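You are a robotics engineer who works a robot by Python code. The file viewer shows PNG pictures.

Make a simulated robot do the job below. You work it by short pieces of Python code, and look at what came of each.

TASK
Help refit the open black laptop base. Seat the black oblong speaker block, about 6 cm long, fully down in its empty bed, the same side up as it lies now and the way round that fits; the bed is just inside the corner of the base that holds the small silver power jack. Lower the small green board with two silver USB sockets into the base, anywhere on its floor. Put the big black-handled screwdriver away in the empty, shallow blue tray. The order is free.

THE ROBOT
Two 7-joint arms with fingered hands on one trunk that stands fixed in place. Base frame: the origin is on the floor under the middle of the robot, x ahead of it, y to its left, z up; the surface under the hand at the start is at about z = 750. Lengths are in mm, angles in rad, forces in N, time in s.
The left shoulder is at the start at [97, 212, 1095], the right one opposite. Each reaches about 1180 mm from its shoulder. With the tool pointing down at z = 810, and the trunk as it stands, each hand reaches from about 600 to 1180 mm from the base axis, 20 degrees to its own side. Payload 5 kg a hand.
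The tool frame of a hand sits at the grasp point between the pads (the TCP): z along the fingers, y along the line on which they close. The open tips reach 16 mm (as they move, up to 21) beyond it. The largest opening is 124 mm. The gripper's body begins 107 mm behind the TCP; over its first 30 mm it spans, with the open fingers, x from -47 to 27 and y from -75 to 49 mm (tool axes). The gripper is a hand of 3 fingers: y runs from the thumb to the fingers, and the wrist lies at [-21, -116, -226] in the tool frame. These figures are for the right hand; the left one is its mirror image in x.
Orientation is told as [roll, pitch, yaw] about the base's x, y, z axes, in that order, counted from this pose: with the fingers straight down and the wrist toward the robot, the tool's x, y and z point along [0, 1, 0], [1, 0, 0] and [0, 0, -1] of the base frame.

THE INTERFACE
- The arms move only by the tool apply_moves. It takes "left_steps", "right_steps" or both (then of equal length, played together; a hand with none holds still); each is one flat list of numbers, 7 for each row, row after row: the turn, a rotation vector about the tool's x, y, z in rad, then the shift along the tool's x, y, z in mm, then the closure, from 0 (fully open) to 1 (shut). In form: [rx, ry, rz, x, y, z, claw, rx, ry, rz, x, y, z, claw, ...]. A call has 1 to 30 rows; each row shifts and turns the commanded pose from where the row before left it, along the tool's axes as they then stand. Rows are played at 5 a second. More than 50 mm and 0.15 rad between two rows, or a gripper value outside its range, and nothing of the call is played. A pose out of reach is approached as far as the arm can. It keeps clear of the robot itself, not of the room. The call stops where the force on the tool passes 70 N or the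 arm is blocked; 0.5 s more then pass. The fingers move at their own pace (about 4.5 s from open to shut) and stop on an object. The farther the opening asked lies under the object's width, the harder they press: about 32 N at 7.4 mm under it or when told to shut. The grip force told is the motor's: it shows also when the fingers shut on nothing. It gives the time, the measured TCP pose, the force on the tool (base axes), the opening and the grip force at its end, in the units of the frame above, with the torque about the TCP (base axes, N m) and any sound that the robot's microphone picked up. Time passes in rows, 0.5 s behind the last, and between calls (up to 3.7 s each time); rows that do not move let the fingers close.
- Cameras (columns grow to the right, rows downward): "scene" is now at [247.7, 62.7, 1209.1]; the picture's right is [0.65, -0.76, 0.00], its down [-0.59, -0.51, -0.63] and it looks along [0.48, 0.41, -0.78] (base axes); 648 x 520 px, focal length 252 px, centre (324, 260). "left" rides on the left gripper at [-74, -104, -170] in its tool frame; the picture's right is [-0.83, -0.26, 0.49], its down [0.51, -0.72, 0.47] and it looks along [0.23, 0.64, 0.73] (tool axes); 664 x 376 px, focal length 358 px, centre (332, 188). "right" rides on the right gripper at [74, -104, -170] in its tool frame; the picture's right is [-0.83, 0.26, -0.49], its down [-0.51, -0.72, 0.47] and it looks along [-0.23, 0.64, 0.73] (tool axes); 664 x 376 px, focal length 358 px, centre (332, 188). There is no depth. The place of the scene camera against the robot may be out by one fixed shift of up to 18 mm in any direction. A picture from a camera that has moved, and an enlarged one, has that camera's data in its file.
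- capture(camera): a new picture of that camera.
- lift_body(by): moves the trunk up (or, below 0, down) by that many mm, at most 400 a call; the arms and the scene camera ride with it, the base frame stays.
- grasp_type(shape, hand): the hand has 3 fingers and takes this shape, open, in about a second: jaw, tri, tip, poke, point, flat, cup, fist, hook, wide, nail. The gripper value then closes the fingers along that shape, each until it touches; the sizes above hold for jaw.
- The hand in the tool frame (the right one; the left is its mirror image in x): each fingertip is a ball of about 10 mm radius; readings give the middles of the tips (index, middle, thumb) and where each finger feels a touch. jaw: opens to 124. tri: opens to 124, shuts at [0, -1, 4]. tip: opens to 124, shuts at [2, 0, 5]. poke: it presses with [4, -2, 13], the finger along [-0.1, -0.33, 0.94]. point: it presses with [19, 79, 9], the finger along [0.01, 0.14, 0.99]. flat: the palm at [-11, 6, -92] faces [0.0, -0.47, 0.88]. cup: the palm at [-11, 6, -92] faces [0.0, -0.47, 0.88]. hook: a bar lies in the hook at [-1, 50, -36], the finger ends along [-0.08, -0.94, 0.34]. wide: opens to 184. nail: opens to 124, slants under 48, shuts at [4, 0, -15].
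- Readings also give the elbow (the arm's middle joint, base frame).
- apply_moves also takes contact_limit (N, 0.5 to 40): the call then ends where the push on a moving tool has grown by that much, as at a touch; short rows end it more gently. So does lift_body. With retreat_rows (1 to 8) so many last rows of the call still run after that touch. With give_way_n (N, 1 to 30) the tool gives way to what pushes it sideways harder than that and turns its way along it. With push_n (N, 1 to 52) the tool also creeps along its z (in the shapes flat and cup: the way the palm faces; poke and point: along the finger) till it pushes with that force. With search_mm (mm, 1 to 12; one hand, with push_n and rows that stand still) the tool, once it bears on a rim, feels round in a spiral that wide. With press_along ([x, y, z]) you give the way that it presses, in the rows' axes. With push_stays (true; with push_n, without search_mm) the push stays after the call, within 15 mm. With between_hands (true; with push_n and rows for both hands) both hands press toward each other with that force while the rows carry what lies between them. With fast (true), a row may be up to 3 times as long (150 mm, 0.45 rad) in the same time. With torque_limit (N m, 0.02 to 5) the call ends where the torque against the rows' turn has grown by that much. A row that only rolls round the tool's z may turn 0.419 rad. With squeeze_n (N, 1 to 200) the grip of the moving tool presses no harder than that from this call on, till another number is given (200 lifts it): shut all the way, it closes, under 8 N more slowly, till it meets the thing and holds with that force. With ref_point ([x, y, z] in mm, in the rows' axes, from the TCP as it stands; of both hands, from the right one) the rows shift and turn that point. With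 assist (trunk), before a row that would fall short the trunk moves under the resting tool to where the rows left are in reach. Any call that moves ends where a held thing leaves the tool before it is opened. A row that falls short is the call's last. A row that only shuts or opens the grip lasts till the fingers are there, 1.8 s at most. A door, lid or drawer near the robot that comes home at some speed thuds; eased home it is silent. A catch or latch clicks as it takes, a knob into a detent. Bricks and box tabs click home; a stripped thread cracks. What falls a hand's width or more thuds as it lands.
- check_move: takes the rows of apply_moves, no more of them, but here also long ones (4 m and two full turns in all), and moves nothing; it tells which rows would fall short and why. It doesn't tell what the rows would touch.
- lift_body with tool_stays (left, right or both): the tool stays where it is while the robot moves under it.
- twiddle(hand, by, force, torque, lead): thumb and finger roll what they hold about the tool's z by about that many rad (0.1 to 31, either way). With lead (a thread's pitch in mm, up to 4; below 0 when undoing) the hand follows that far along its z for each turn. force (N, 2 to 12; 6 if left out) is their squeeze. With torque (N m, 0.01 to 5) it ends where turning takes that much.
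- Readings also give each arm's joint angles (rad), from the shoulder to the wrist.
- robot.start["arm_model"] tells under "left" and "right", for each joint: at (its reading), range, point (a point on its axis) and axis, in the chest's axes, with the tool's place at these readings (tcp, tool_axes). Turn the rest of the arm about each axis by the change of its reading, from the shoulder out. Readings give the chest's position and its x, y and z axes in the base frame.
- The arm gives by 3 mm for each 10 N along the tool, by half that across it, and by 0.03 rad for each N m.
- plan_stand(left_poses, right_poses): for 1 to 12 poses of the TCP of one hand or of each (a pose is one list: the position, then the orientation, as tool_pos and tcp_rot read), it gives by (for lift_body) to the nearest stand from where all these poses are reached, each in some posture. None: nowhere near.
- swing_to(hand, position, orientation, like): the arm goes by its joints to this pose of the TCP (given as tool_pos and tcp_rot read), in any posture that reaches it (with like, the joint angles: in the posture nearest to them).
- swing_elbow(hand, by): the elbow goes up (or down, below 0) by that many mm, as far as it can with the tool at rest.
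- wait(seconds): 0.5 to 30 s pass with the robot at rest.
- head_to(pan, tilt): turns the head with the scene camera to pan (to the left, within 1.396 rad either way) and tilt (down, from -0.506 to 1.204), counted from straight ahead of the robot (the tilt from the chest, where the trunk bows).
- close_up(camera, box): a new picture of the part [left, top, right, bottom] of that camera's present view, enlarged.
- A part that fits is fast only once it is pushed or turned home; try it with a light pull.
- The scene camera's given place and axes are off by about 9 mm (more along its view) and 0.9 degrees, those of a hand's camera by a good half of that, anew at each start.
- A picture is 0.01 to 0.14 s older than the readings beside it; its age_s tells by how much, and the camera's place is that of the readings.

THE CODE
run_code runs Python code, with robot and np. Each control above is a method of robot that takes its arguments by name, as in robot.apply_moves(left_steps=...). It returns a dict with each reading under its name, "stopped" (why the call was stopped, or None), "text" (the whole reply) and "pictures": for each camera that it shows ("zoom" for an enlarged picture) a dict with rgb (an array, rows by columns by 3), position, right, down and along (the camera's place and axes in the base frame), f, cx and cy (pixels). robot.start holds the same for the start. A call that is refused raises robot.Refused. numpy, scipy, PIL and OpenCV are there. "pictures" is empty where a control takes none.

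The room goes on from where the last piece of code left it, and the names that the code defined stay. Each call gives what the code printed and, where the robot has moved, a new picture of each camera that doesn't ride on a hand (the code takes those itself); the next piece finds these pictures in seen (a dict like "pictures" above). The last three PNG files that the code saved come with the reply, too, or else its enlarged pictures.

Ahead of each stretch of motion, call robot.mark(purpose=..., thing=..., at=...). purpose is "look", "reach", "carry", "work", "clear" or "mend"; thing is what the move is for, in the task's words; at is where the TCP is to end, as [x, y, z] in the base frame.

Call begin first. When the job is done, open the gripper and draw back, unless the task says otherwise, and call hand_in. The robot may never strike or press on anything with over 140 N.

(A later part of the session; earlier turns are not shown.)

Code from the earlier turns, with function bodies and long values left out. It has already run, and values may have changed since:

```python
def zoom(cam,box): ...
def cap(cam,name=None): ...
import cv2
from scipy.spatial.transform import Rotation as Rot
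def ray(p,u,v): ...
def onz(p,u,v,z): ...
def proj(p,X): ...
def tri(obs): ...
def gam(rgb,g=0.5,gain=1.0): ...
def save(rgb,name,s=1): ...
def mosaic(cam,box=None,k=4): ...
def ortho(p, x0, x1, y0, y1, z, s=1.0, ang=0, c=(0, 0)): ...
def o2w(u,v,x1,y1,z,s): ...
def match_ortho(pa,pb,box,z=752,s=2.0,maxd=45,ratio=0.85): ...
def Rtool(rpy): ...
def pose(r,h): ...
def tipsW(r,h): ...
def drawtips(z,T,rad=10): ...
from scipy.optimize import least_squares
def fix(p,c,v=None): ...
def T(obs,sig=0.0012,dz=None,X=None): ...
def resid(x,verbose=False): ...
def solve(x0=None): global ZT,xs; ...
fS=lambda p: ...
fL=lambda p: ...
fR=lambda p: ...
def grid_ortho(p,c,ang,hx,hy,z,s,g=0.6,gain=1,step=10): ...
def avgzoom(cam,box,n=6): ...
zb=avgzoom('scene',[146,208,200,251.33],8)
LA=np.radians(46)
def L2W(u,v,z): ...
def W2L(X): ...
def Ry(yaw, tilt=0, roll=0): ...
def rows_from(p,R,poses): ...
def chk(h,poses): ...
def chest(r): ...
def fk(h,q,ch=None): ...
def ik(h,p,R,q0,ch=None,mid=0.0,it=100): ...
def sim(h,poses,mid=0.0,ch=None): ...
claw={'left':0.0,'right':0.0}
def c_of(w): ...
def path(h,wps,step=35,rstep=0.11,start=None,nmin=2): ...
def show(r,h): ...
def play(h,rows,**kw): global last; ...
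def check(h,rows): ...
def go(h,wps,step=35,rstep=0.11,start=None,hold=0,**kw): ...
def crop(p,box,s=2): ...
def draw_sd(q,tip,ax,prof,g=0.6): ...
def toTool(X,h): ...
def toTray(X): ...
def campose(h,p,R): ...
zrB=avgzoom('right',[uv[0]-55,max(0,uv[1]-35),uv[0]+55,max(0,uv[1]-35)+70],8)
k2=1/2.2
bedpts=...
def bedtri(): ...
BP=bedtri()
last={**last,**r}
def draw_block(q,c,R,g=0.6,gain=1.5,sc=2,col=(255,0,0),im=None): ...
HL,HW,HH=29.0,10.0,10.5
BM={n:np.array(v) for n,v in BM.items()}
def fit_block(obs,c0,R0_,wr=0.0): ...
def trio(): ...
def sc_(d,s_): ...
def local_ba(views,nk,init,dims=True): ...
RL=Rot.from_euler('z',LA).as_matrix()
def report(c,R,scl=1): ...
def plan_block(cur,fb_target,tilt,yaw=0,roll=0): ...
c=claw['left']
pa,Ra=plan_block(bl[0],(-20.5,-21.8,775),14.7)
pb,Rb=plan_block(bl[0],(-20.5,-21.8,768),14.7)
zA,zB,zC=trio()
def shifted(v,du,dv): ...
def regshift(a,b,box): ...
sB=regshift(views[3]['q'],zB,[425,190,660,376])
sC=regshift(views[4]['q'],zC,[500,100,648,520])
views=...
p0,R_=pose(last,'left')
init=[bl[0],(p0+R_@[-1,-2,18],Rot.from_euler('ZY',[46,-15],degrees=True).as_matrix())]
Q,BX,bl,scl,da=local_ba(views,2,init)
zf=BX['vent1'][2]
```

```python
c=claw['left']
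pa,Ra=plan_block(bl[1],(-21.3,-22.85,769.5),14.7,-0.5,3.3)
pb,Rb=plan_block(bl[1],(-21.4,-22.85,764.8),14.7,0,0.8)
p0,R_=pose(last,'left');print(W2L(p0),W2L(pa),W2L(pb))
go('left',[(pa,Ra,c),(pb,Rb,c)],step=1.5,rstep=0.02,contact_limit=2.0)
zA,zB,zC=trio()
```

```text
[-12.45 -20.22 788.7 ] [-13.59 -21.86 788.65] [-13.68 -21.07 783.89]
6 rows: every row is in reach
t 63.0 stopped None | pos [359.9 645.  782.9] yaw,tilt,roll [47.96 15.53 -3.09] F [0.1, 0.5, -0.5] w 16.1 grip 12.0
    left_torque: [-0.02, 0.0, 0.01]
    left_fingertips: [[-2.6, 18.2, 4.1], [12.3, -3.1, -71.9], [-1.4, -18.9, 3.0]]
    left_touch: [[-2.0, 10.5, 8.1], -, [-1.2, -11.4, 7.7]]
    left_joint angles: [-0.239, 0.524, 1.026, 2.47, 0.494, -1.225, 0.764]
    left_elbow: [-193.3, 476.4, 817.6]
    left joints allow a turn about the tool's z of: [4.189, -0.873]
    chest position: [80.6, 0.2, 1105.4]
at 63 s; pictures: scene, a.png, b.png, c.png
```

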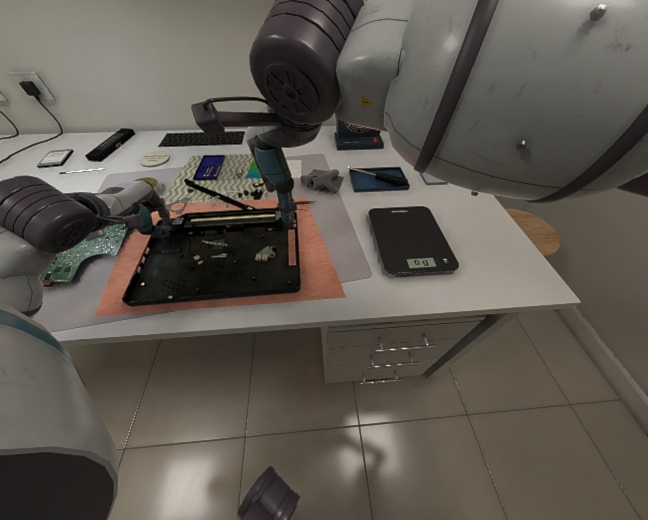

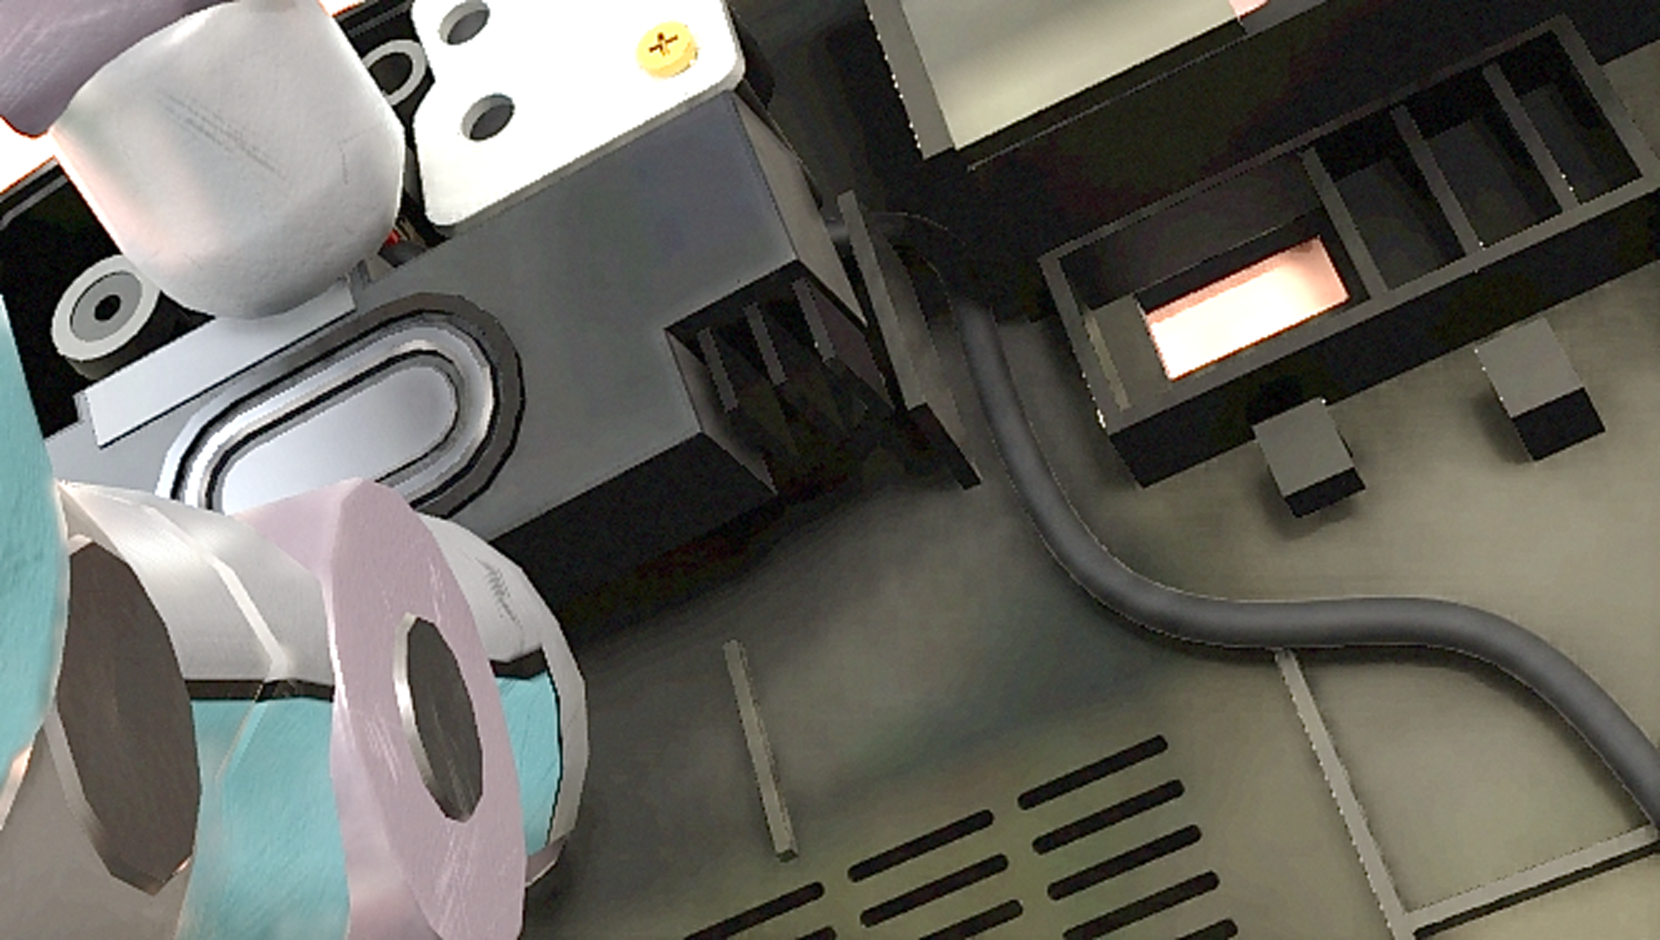

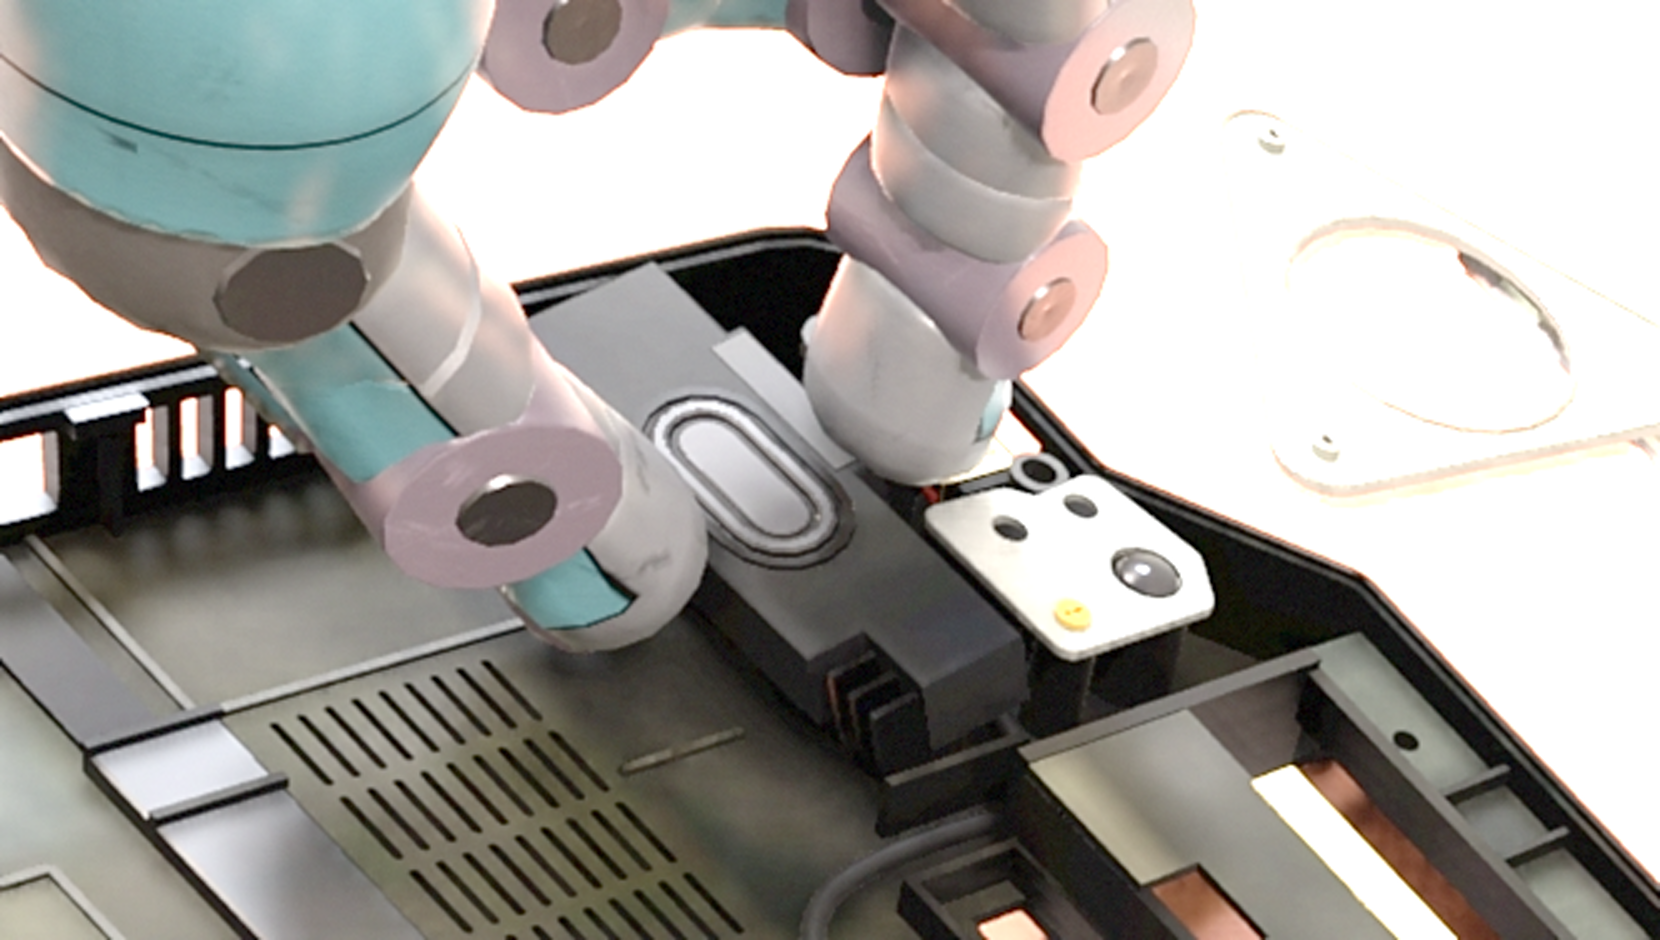

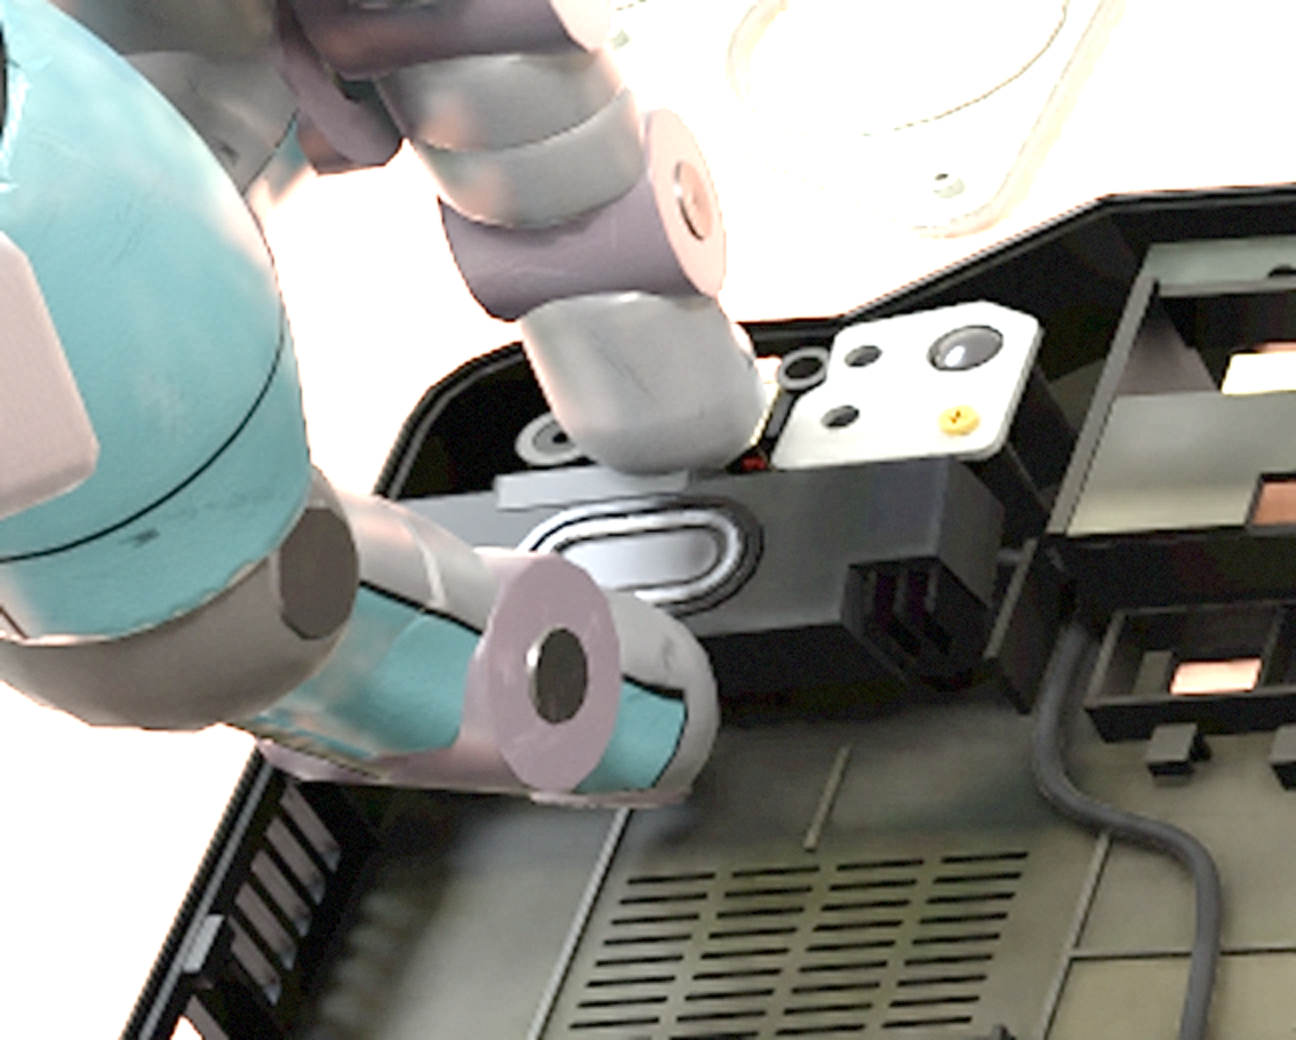

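```python
sB=regshift(views[3]['q'],zB,[425,190,660,376]); sC=regshift(views[4]['q'],zC,[510,100,648,520])
views+=[
 dict(q=fL(zA),k=2,bed=sc_(dict(rwTN_in=(908,411),rwTN_out=(927,402),rwTF_in=(837,199),rwBN_out=(983,482),screw=(663,43),rib2=(730,643),rib2n=(784,850),bat=(956,149),vent2=(1167,741),h1=(488,117),h2=(464,21),post=(106,307)),2.5),
      blk=sc_(dict(FR=(729,90),nE=(798,259),notch=(666,330),NR=(701,432),bNR=(779,494),bnE=(868,324)),2.5)),
 dict(q=fR(zB),k=2,bed=shifted(views[3],*sB),
      blk=sc_(dict(FL=(653,261),FR=(1023,637),nE=(921,686),notch=(865,631),NR=(807,660),bFR=(1029,697),bnE=(931,749)),2.5)),
 dict(q=fS(zC),k=2,bed=shifted(views[4],*sC),
      blk=sc_(dict(FR=(951,456),nE=(937,555),notch=(849,565),NR=(840,623),bFR=(1003,503),bnE=(990,604)),2))]
p0,R_=pose(last,'left')
init=bl+[(p0+R_@[-1,-2,18],Rot.from_euler('ZY',[46,-15],degrees=True).as_matrix())]
Q,BX,bl,scl,da=local_ba(views,3,init)
print(scl*[20,58,10.5],np.degrees(da))
for n in ('rwTN_in','rwTF_in','fwTL_in','fwTR_in','padL','padR','clip','clipn','h1','jackFR'): print(n,W2L(BX[n]))
report(*bl[2],scl); print(toTool(bl[2][0],'left'),W2L(p0),W2L(tipsW(last,'left')))
```

```text
shift [-0.25 -0.38] 0.996
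shift [-0.14 -0.19] 0.995
cost 139.13519718553516
[19.18 57.13 10.35] 0.006122396554585964
rwTN_in [-21.47 -52.46 766.56]
rwTF_in [ -4.21 -52.49 766.61]
fwTL_in [-23.83   3.5  766.47]
fwTR_in [-23.79 -14.2  766.52]
padL [-11.75  -2.88 760.6 ]
padR [-11.76 -44.17 760.59]
clip [ -3.92   6.77 773.71]
clipn [-10.61   7.16 772.93]
h1 [  7.3  -34.3  774.87]
jackFR [  6.44 -25.08 772.12]
block centre [-12.8  -23.33 767.16] yaw,tilt,roll [ 0.3  15.11 -2.23]
    frontL [-21.92   5.17 763.58]
    frontR [-22.21 -51.92 765.73]
    backL [ -3.4    5.26 768.58]
    backR [ -3.69 -51.82 770.73]
[-1.65 -2.58 15.73] [-14.58 -20.89 782.9 ] [[  4.1  -23.07 783.96]
 [-37.15  -5.49 850.61]
 [-31.94 -23.05 775.03]]
at 63 s; pictures: none, as the robot has not moved
```

```python
c=claw['left']
pa,Ra=plan_block(bl[2],(-21.9,-23.2,762.3),15.1,0.1,-0.8)
pb,Rb=plan_block(bl[2],(-21.5,-23.2,757.8),15.1,0,-0.3)
p0,R_=pose(last,'left');print(W2L(p0),W2L(pa),W2L(pb))
go('left',[(pa,Ra,c),(pb,Rb,c)],step=1.1,rstep=0.015,contact_limit=2.0)
zA,zB,zC=trio()
```

```text
[-14.58 -20.89 782.9 ] [-14.42 -21.13 780.59] [-14.02 -21.28 776.11]
9 rows: every row is in reach
t 64.7 stopped stopped in row 6 (left hand): the force on the tool changed by as much as was asked; the commanded pose now lies on the row's line, as far along as the tool got | pos [359.1 645.2 782. ] yaw,tilt,roll [47.44 16.04 -1.83] F [0.4, 0.1, 0.0] w 16.0 grip 11.8
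    left_torque: [0.02, -0.02, 0.05]
    left_fingertips: [[-2.6, 18.2, 4.1], [12.3, -3.1, -71.9], [-1.4, -18.9, 3.0]]
    left_touch: [[-2.6, 11.7, 8.0], -, [-0.6, -11.1, 7.5]]
    left_joint angles: [-0.239, 0.527, 1.012, 2.475, 0.468, -1.23, 0.763]
    left_elbow: [-192.0, 479.6, 822.9]
    left joints allow a turn about the tool's z of: [4.189, -0.873]
    chest position: [80.5, 0.0, 1105.4]
    stopped in row 6 (left hand): the force on the tool changed by as much as was asked; the commanded pose now lies on the row's line, as far along as the tool got
at 65 s; pictures: scene, a.png, b.png, c.png
```

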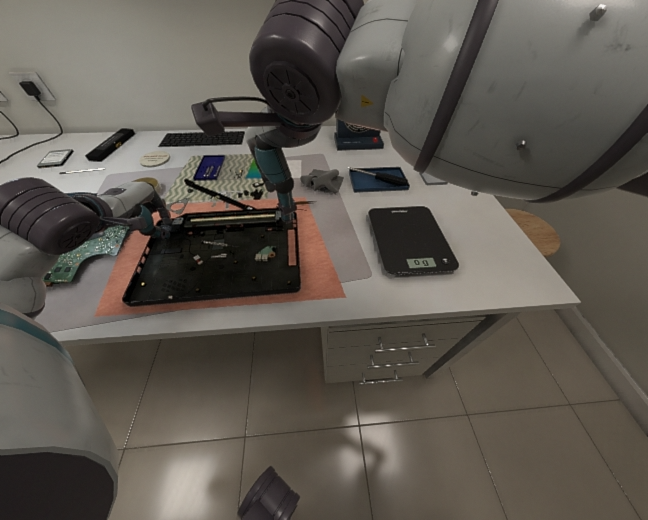

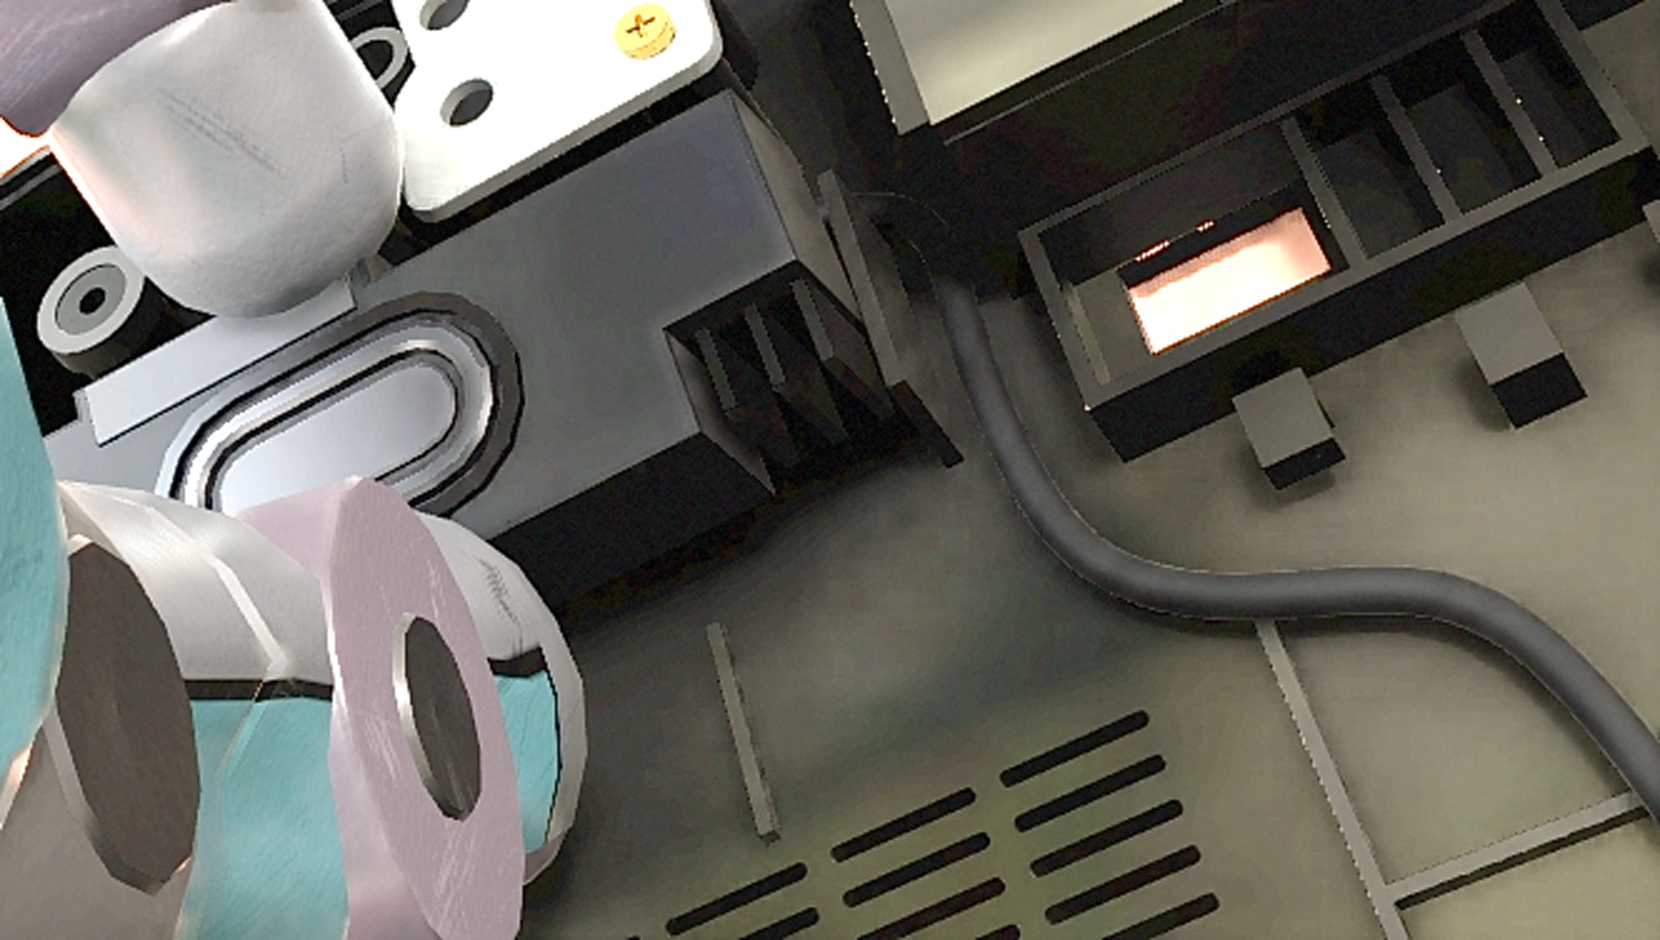

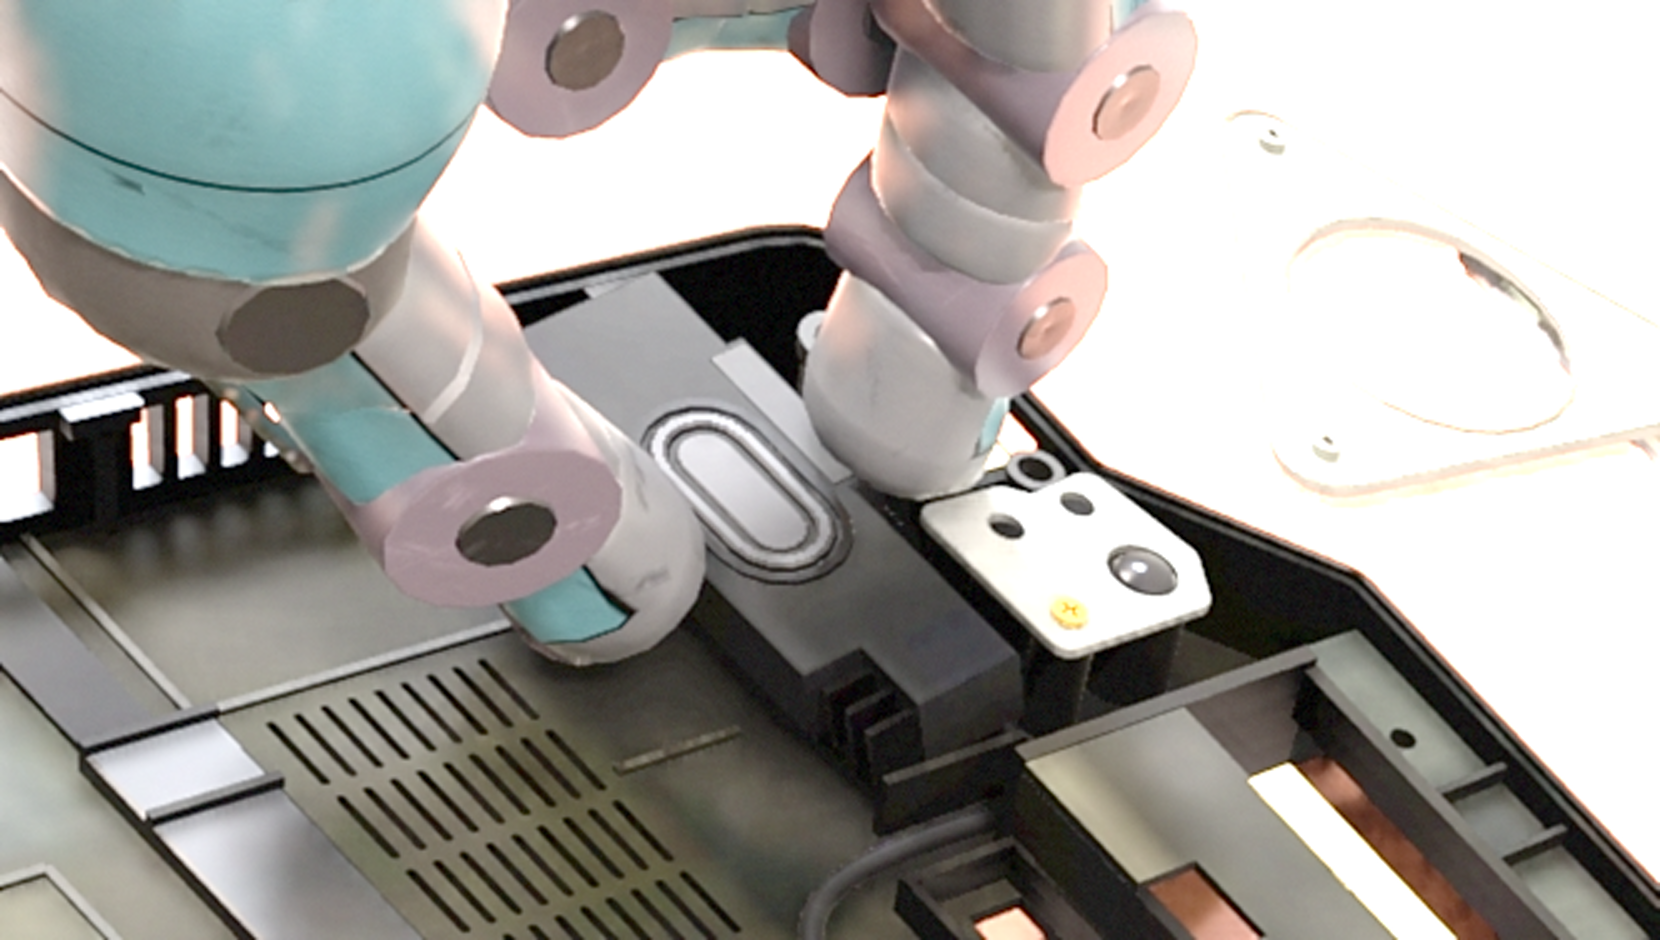

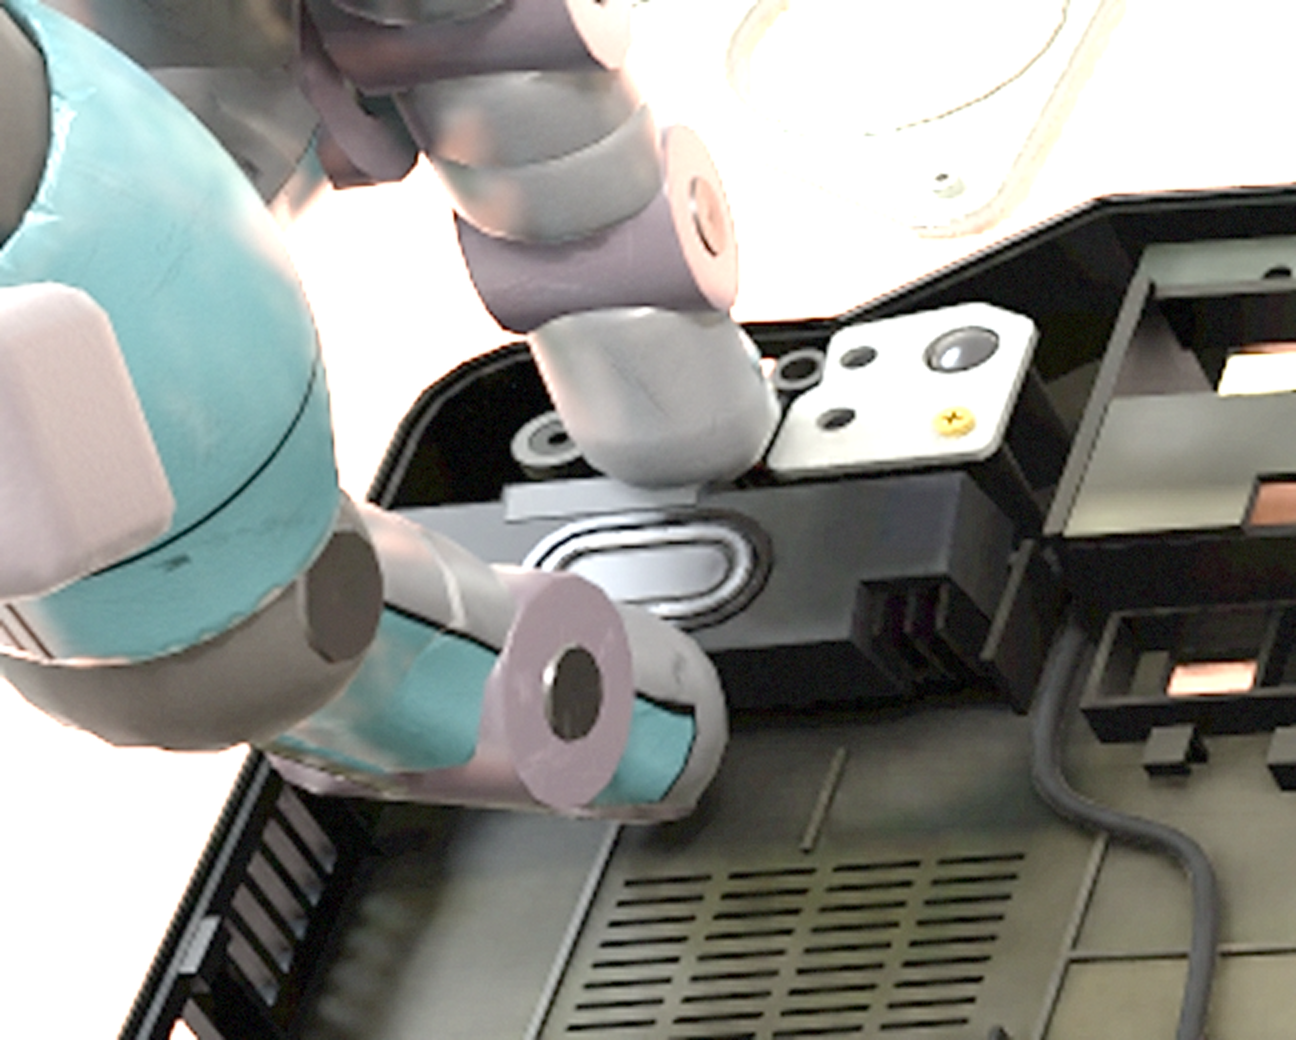

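```python
sB=regshift(views[3]['q'],zB,[425,190,660,376]); sC=regshift(views[4]['q'],zC,[520,100,648,520])
views+=[
 dict(q=fL(zA),k=3,bed=sc_(dict(rwTN_in=(888,388),rwTN_out=(906,379),rwTF_in=(817,177),rwBN_out=(964,460),screw=(641,24),rib2=(714,625),rib2n=(767,833),bat=(933,123),vent2=(1149,716),h1=(467,102),post=(91,299)),2.5),
      blk=sc_(dict(FR=(728,89),nE=(797,258),notch=(665,329),NR=(700,431),bNR=(777,493),bnE=(866,323)),2.5)),
 dict(q=fR(zB),k=3,bed=shifted(views[3],*sB),
      blk=sc_(dict(FL=(653,272),FR=(1018,654),nE=(916,705),notch=(861,648),NR=(802,677),bFR=(1022,716)),2.5)),
 dict(q=fS(zC),k=3,bed=shifted(views[4],*sC),
      blk=sc_(dict(FR=(961,473),nE=(946,574),notch=(860,581),NR=(851,640),bFR=(1010,521),bnE=(996,624)),2))]
p0,R_=pose(last,'left')
init=bl+[(p0+R_@[-1,-2,18],Rot.from_euler('ZY',[46,-15],degrees=True).as_matrix())]
Q,BX,bl,scl,da=local_ba(views,4,init)
print(scl*[20,58,10.5],np.degrees(da))
for n in ('rwTN_in','rwTF_in','fwTL_in','fwTR_in','padL','padR','clip','clipn','h1','jackFR'): print(n,W2L(BX[n]))
report(*bl[2],scl);report(*bl[3],scl); print(toTool(bl[3][0],'left'),W2L(p0),W2L(tipsW(last,'left')))
print('index ball',W2L(tri([(Q[-3],262/2.5,178/2.5),(Q[-2],905/2.5,405/2.5)])[0]))
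```

```text
shift [-1.43 -1.16] 0.997
shift [-1.95  0.34] 0.995
cost 172.17948540453
[19.1  57.   10.37] -0.002146072213207954
rwTN_in [-21.72 -52.57 766.8 ]
rwTF_in [ -4.49 -52.59 766.87]
fwTL_in [-24.05   3.38 766.7 ]
fwTR_in [-24.02 -14.31 766.76]
padL [-12.04  -3.04 760.9 ]
padR [-12.05 -44.29 760.89]
clip [ -4.19   6.62 773.97]
clipn [-10.87   7.02 773.19]
h1 [  7.04 -34.4  775.09]
jackFR [  6.14 -25.22 772.4 ]
block centre [-13.06 -23.49 767.43] yaw,tilt,roll [ 0.29 15.23 -2.18]
    frontL [-22.13   4.95 763.88]
    frontR [-22.41 -52.02 765.97]
    backL [ -3.71   5.04 768.9 ]
    backR [ -3.99 -51.92 770.99]
block centre [-13.03 -23.74 765.6 ] yaw,tilt,roll [-0.18 15.48 -1.17]
    frontL [-21.98   4.79 762.5 ]
    frontR [-22.47 -52.2  763.61]
    backL [ -3.58   4.73 767.59]
    backR [ -4.07 -52.26 768.71]
[-3.09 -2.73 16.38] [-14.99 -20.18 782.  ] [[  3.67 -22.44 783.17]
 [-38.08  -6.16 849.83]
 [-32.3  -22.11 773.94]]
index ball [  2.96 -21.91 781.23]
at 65 s; pictures: none, as the robot has not moved
```

```python
p0,R_=pose(last,'left')
robot.mark(purpose='carry',thing='black oblong speaker block',at=[float(a) for a in p0])
play('left',[[0,0,0,0,0,0,c_of(25)]])
zA,zB,zC=trio()
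```

```text
t 66.2 stopped None | pos [359.2 645.3 781.6] yaw,tilt,roll [47.67 15.81 -1.83] F [-0.9, 0.1, -0.3] w 24.3 grip 0.2
    left_mean force: [0.09, -0.01, 0.22]
    left_torque: [0.03, 0.03, 0.0]
    left_fingertips: [[-2.2, 22.7, 5.9], [11.9, -6.4, -59.8], [-0.8, -22.6, 4.1]]
    left_joint angles: [-0.239, 0.527, 1.012, 2.475, 0.468, -1.232, 0.763]
    left_elbow: [-193.7, 475.6, 823.5]
    left joints allow a turn about the tool's z of: [4.189, -0.873]
    chest position: [80.6, 0.2, 1105.4]
at 66 s; pictures: scene, a.png, b.png, c.png
```

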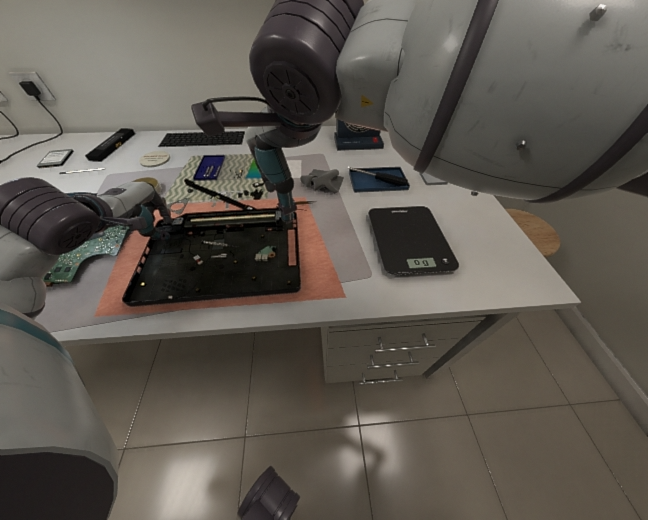

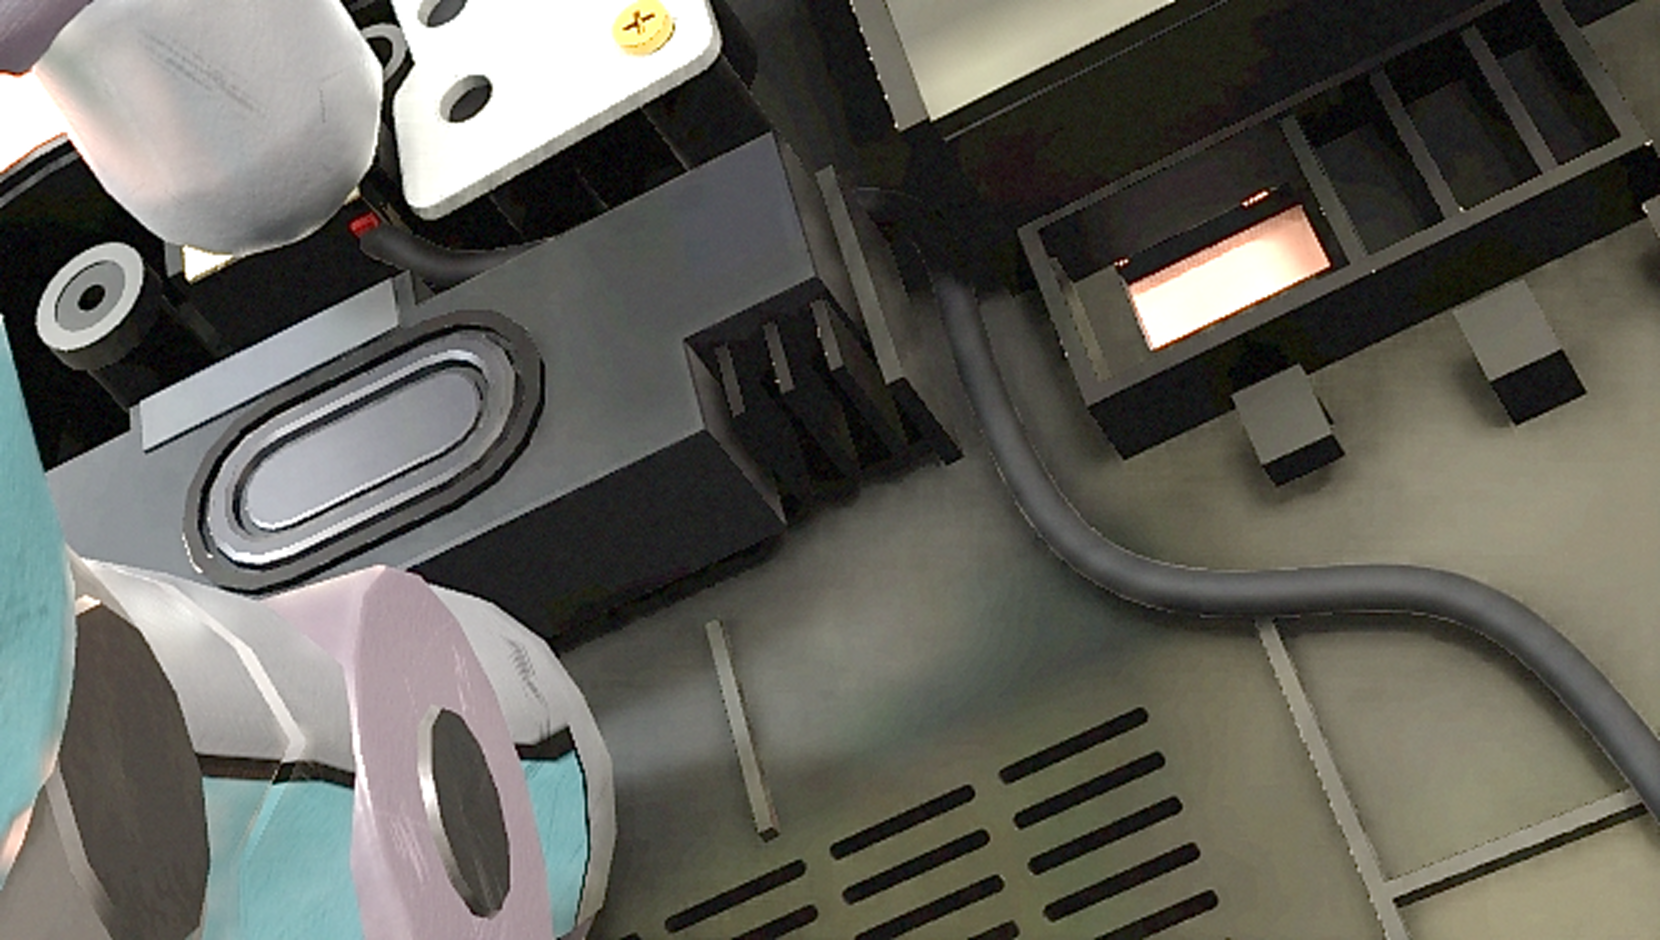

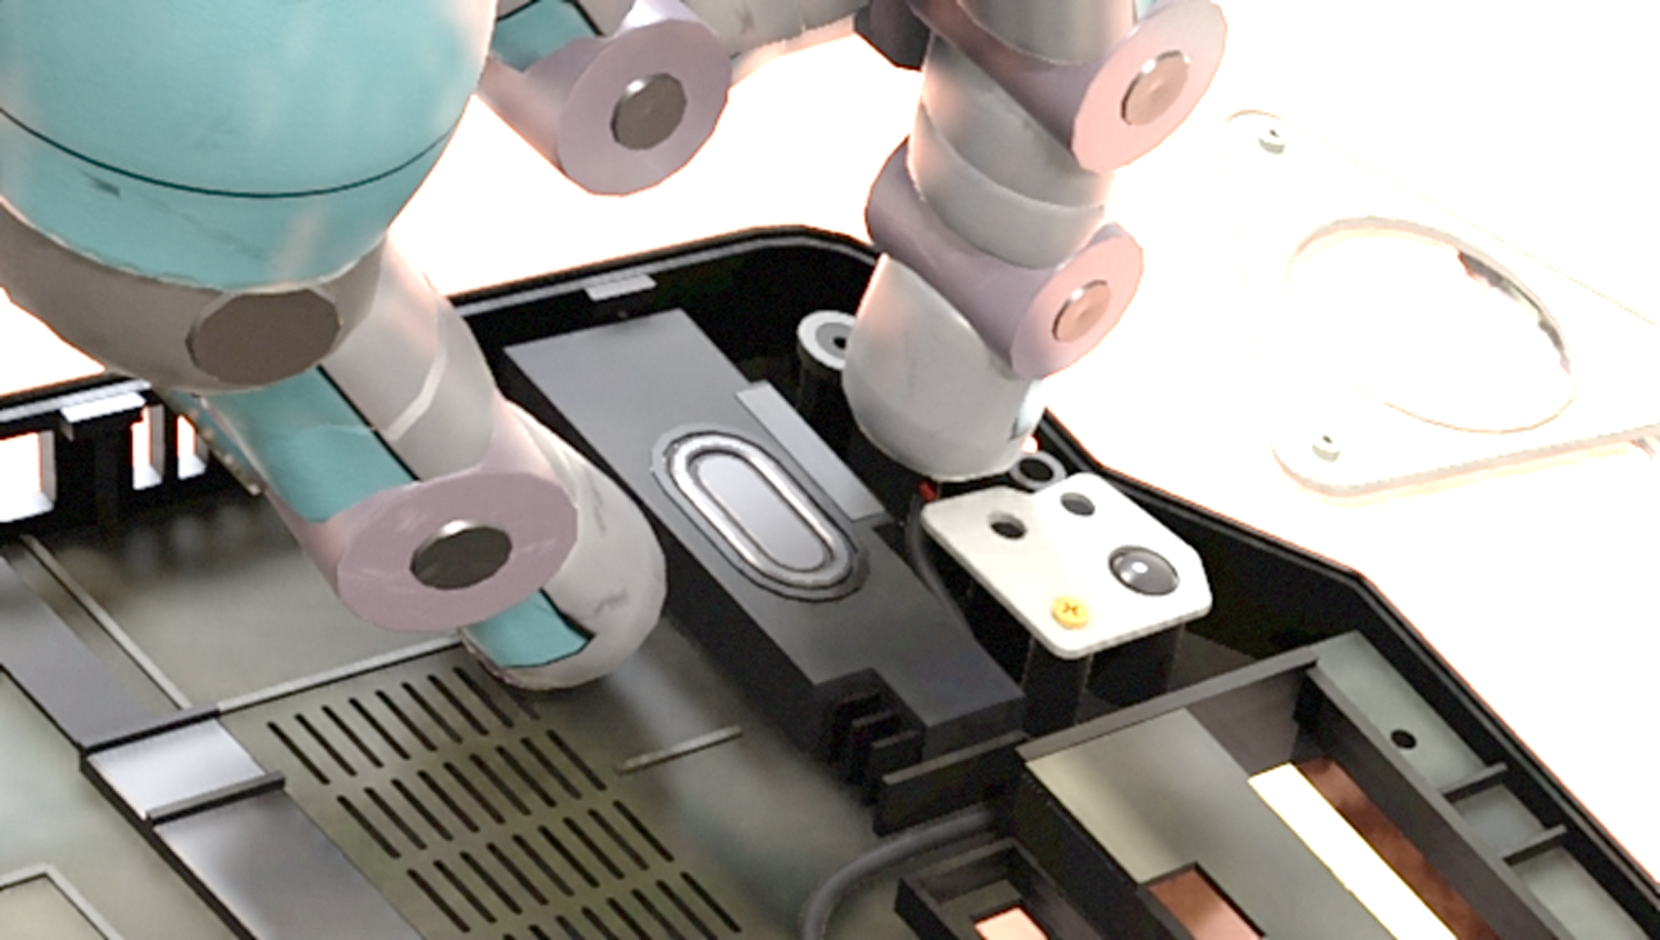

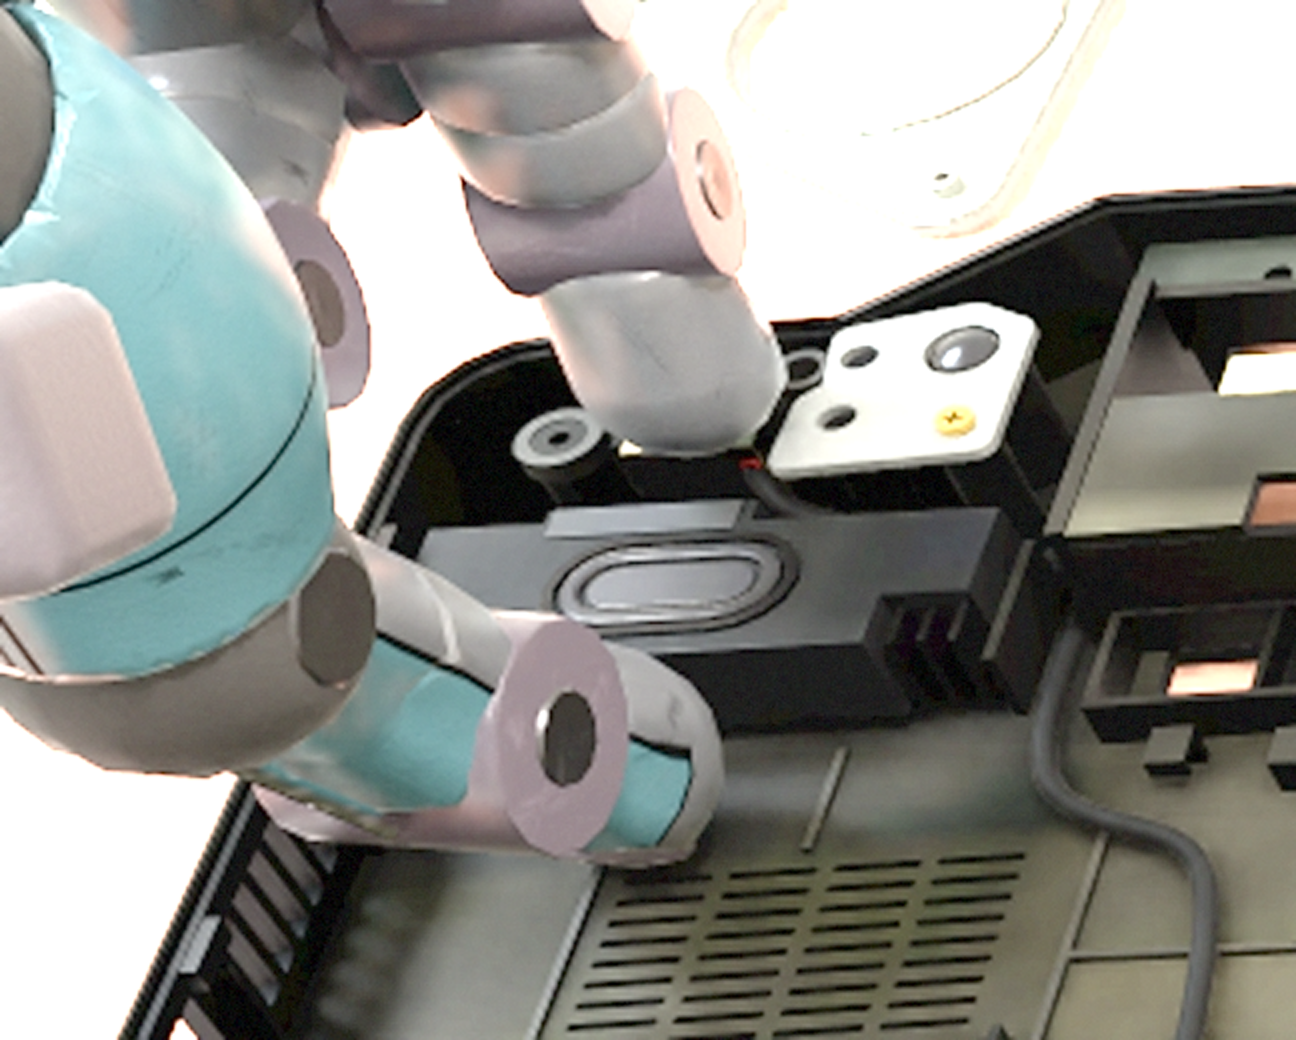

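```python
sA=regshift(views[-3]['q'],zA,[400,0,660,376]);sB=regshift(views[3]['q'],zB,[425,190,660,376]); sC=regshift(views[4]['q'],zC,[520,100,648,520])
views+=[
 dict(q=fL(zA),k=4,bed=shifted(views[-3],*sA),
      blk=sc_(dict(FR=(773,130),nE=(816,277),notch=(684,340),NR=(706,429),bNR=(788,530)),2.5)),
 dict(q=fR(zB),k=4,bed=shifted(views[3],*sB),
      blk=sc_(dict(FL=(681,308),NL=(503,348),FR=(1024,696),nE=(925,728),notch=(872,668),NR=(814,686)),2.5)),
 dict(q=fS(zC),k=4,bed=shifted(views[4],*sC),
      blk=sc_(dict(FL=(429,529),FR=(1000,505),nE=(968,592),notch=(882,597),NR=(863,646),bNR=(912,713)),2))]
init=bl+[(L2W(-12.5,-23.7,761),RL)]
Q,BX,bl,scl,da=local_ba(views,5,init)
print(scl*[20,58,10.5],np.degrees(da))
for n in ('rwTN_in','rwTF_in','fwTL_in','fwTR_in','padL','padR','vent1'): print(n,W2L(BX[n]))
report(*bl[4],scl)
```

```text
shift [-0.3  -1.27] 0.995
shift [-1.27 -0.99] 0.997
shift [-1.65  0.26] 0.994
cost 206.29933491871105
[19.09 57.01 10.39] -0.02044280549257588
rwTN_in [-21.78 -52.56 766.84]
rwTF_in [ -4.58 -52.58 766.93]
fwTL_in [-24.1    3.4  766.72]
fwTR_in [-24.06 -14.29 766.79]
padL [-12.12  -3.06 760.98]
padR [-12.14 -44.3  760.98]
vent1 [-42.36 -19.51 758.35]
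block centre [-12.72 -23.17 760.93] yaw,tilt,roll [-1.55  2.25  0.36]
    frontL [-21.49   5.58 760.73]
    frontR [-23.02 -51.41 760.37]
    backL [ -2.42   5.06 761.48]
    backR [ -3.95 -51.93 761.12]
at 66 s; pictures: none, as the robot has not moved
```

```python
zB0,zC0=zB,zC
p0,R_=pose(last,'left');c=claw['left']
th=W2L(tipsW(last,'left'))[2];print(th)
du=-10.5-th[0]
U_=RL[:,0]
pe=p0+U_*du+[0,0,7]
robot.mark(purpose='work',thing='black oblong speaker block',at=[float(a) for a in pe])
go('left',[(p0+U_*1+[0,0,11],R_,c),(p0+U_*du*0.55+[0,0,17],R_,c),(p0+U_*du+[0,0,14],R_,c)],step=8)
p1,_=pose(last,'left')
go('left',[(p1-[0,0,11],R_,c)],step=1.6,contact_limit=5)
print(W2L(tipsW(last,'left')))
zA,zB,zC=trio()
```

```text
[-35.45 -21.71 771.52]
6 rows: every row is in reach
t 67.7 stopped None | pos [376.8 662.9 795.7] yaw,tilt,roll [47.67 15.81 -1.83] F [0.2, -0.2, 0.0] w 24.3 grip 0.1
    left_torque: [-0.01, 0.04, 0.0]
    left_fingertips: [[-2.2, 22.7, 5.9], [12.7, -4.3, -57.0], [-0.8, -22.6, 4.1]]
    left_joint angles: [-0.213, 0.59, 1.033, 2.433, 0.503, -1.258, 0.764]
    left_elbow: [-175.4, 504.0, 824.2]
    left joints allow a turn about the tool's z of: [4.189, -0.873]
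    chest position: [80.7, 0.3, 1105.3]
9 rows: every row is in reach
t 69.5 stopped stopped in row 6 (left hand): the force on the tool changed by as much as was asked; the commanded pose now lies on the row's line, as far along as the tool got | pos [378.4 662.  792.6] yaw,tilt,roll [47.67 15.81 -1.89] F [-0.4, 0.7, 2.9] w 22.3 grip 0.1
    left_torque: [-0.04, 0.02, -0.01]
    left_fingertips: [[-1.7, 22.4, 6.2], [12.7, -4.3, -57.0], [-0.3, -22.6, 4.4]]
    left_touch: [-, -, [-4.8, -28.0, 17.2]]
    left_joint angles: [-0.209, 0.588, 1.025, 2.431, 0.497, -1.255, 0.764]
    left_elbow: [-171.5, 501.0, 825.8]
    left joints allow a turn about the tool's z of: [4.189, -0.873]
    chest position: [80.4, -0.1, 1105.4]
    stopped in row 6 (left hand): the force on the tool changed by as much as was asked; the commanded pose now lies on the row's line, as far along as the tool got
[[ 33.77 -23.62 792.8 ]
 [ -9.46  -8.39 845.84]
 [-10.03 -23.43 782.22]]
at 70 s; pictures: scene, a.png, b.png, c.png
```

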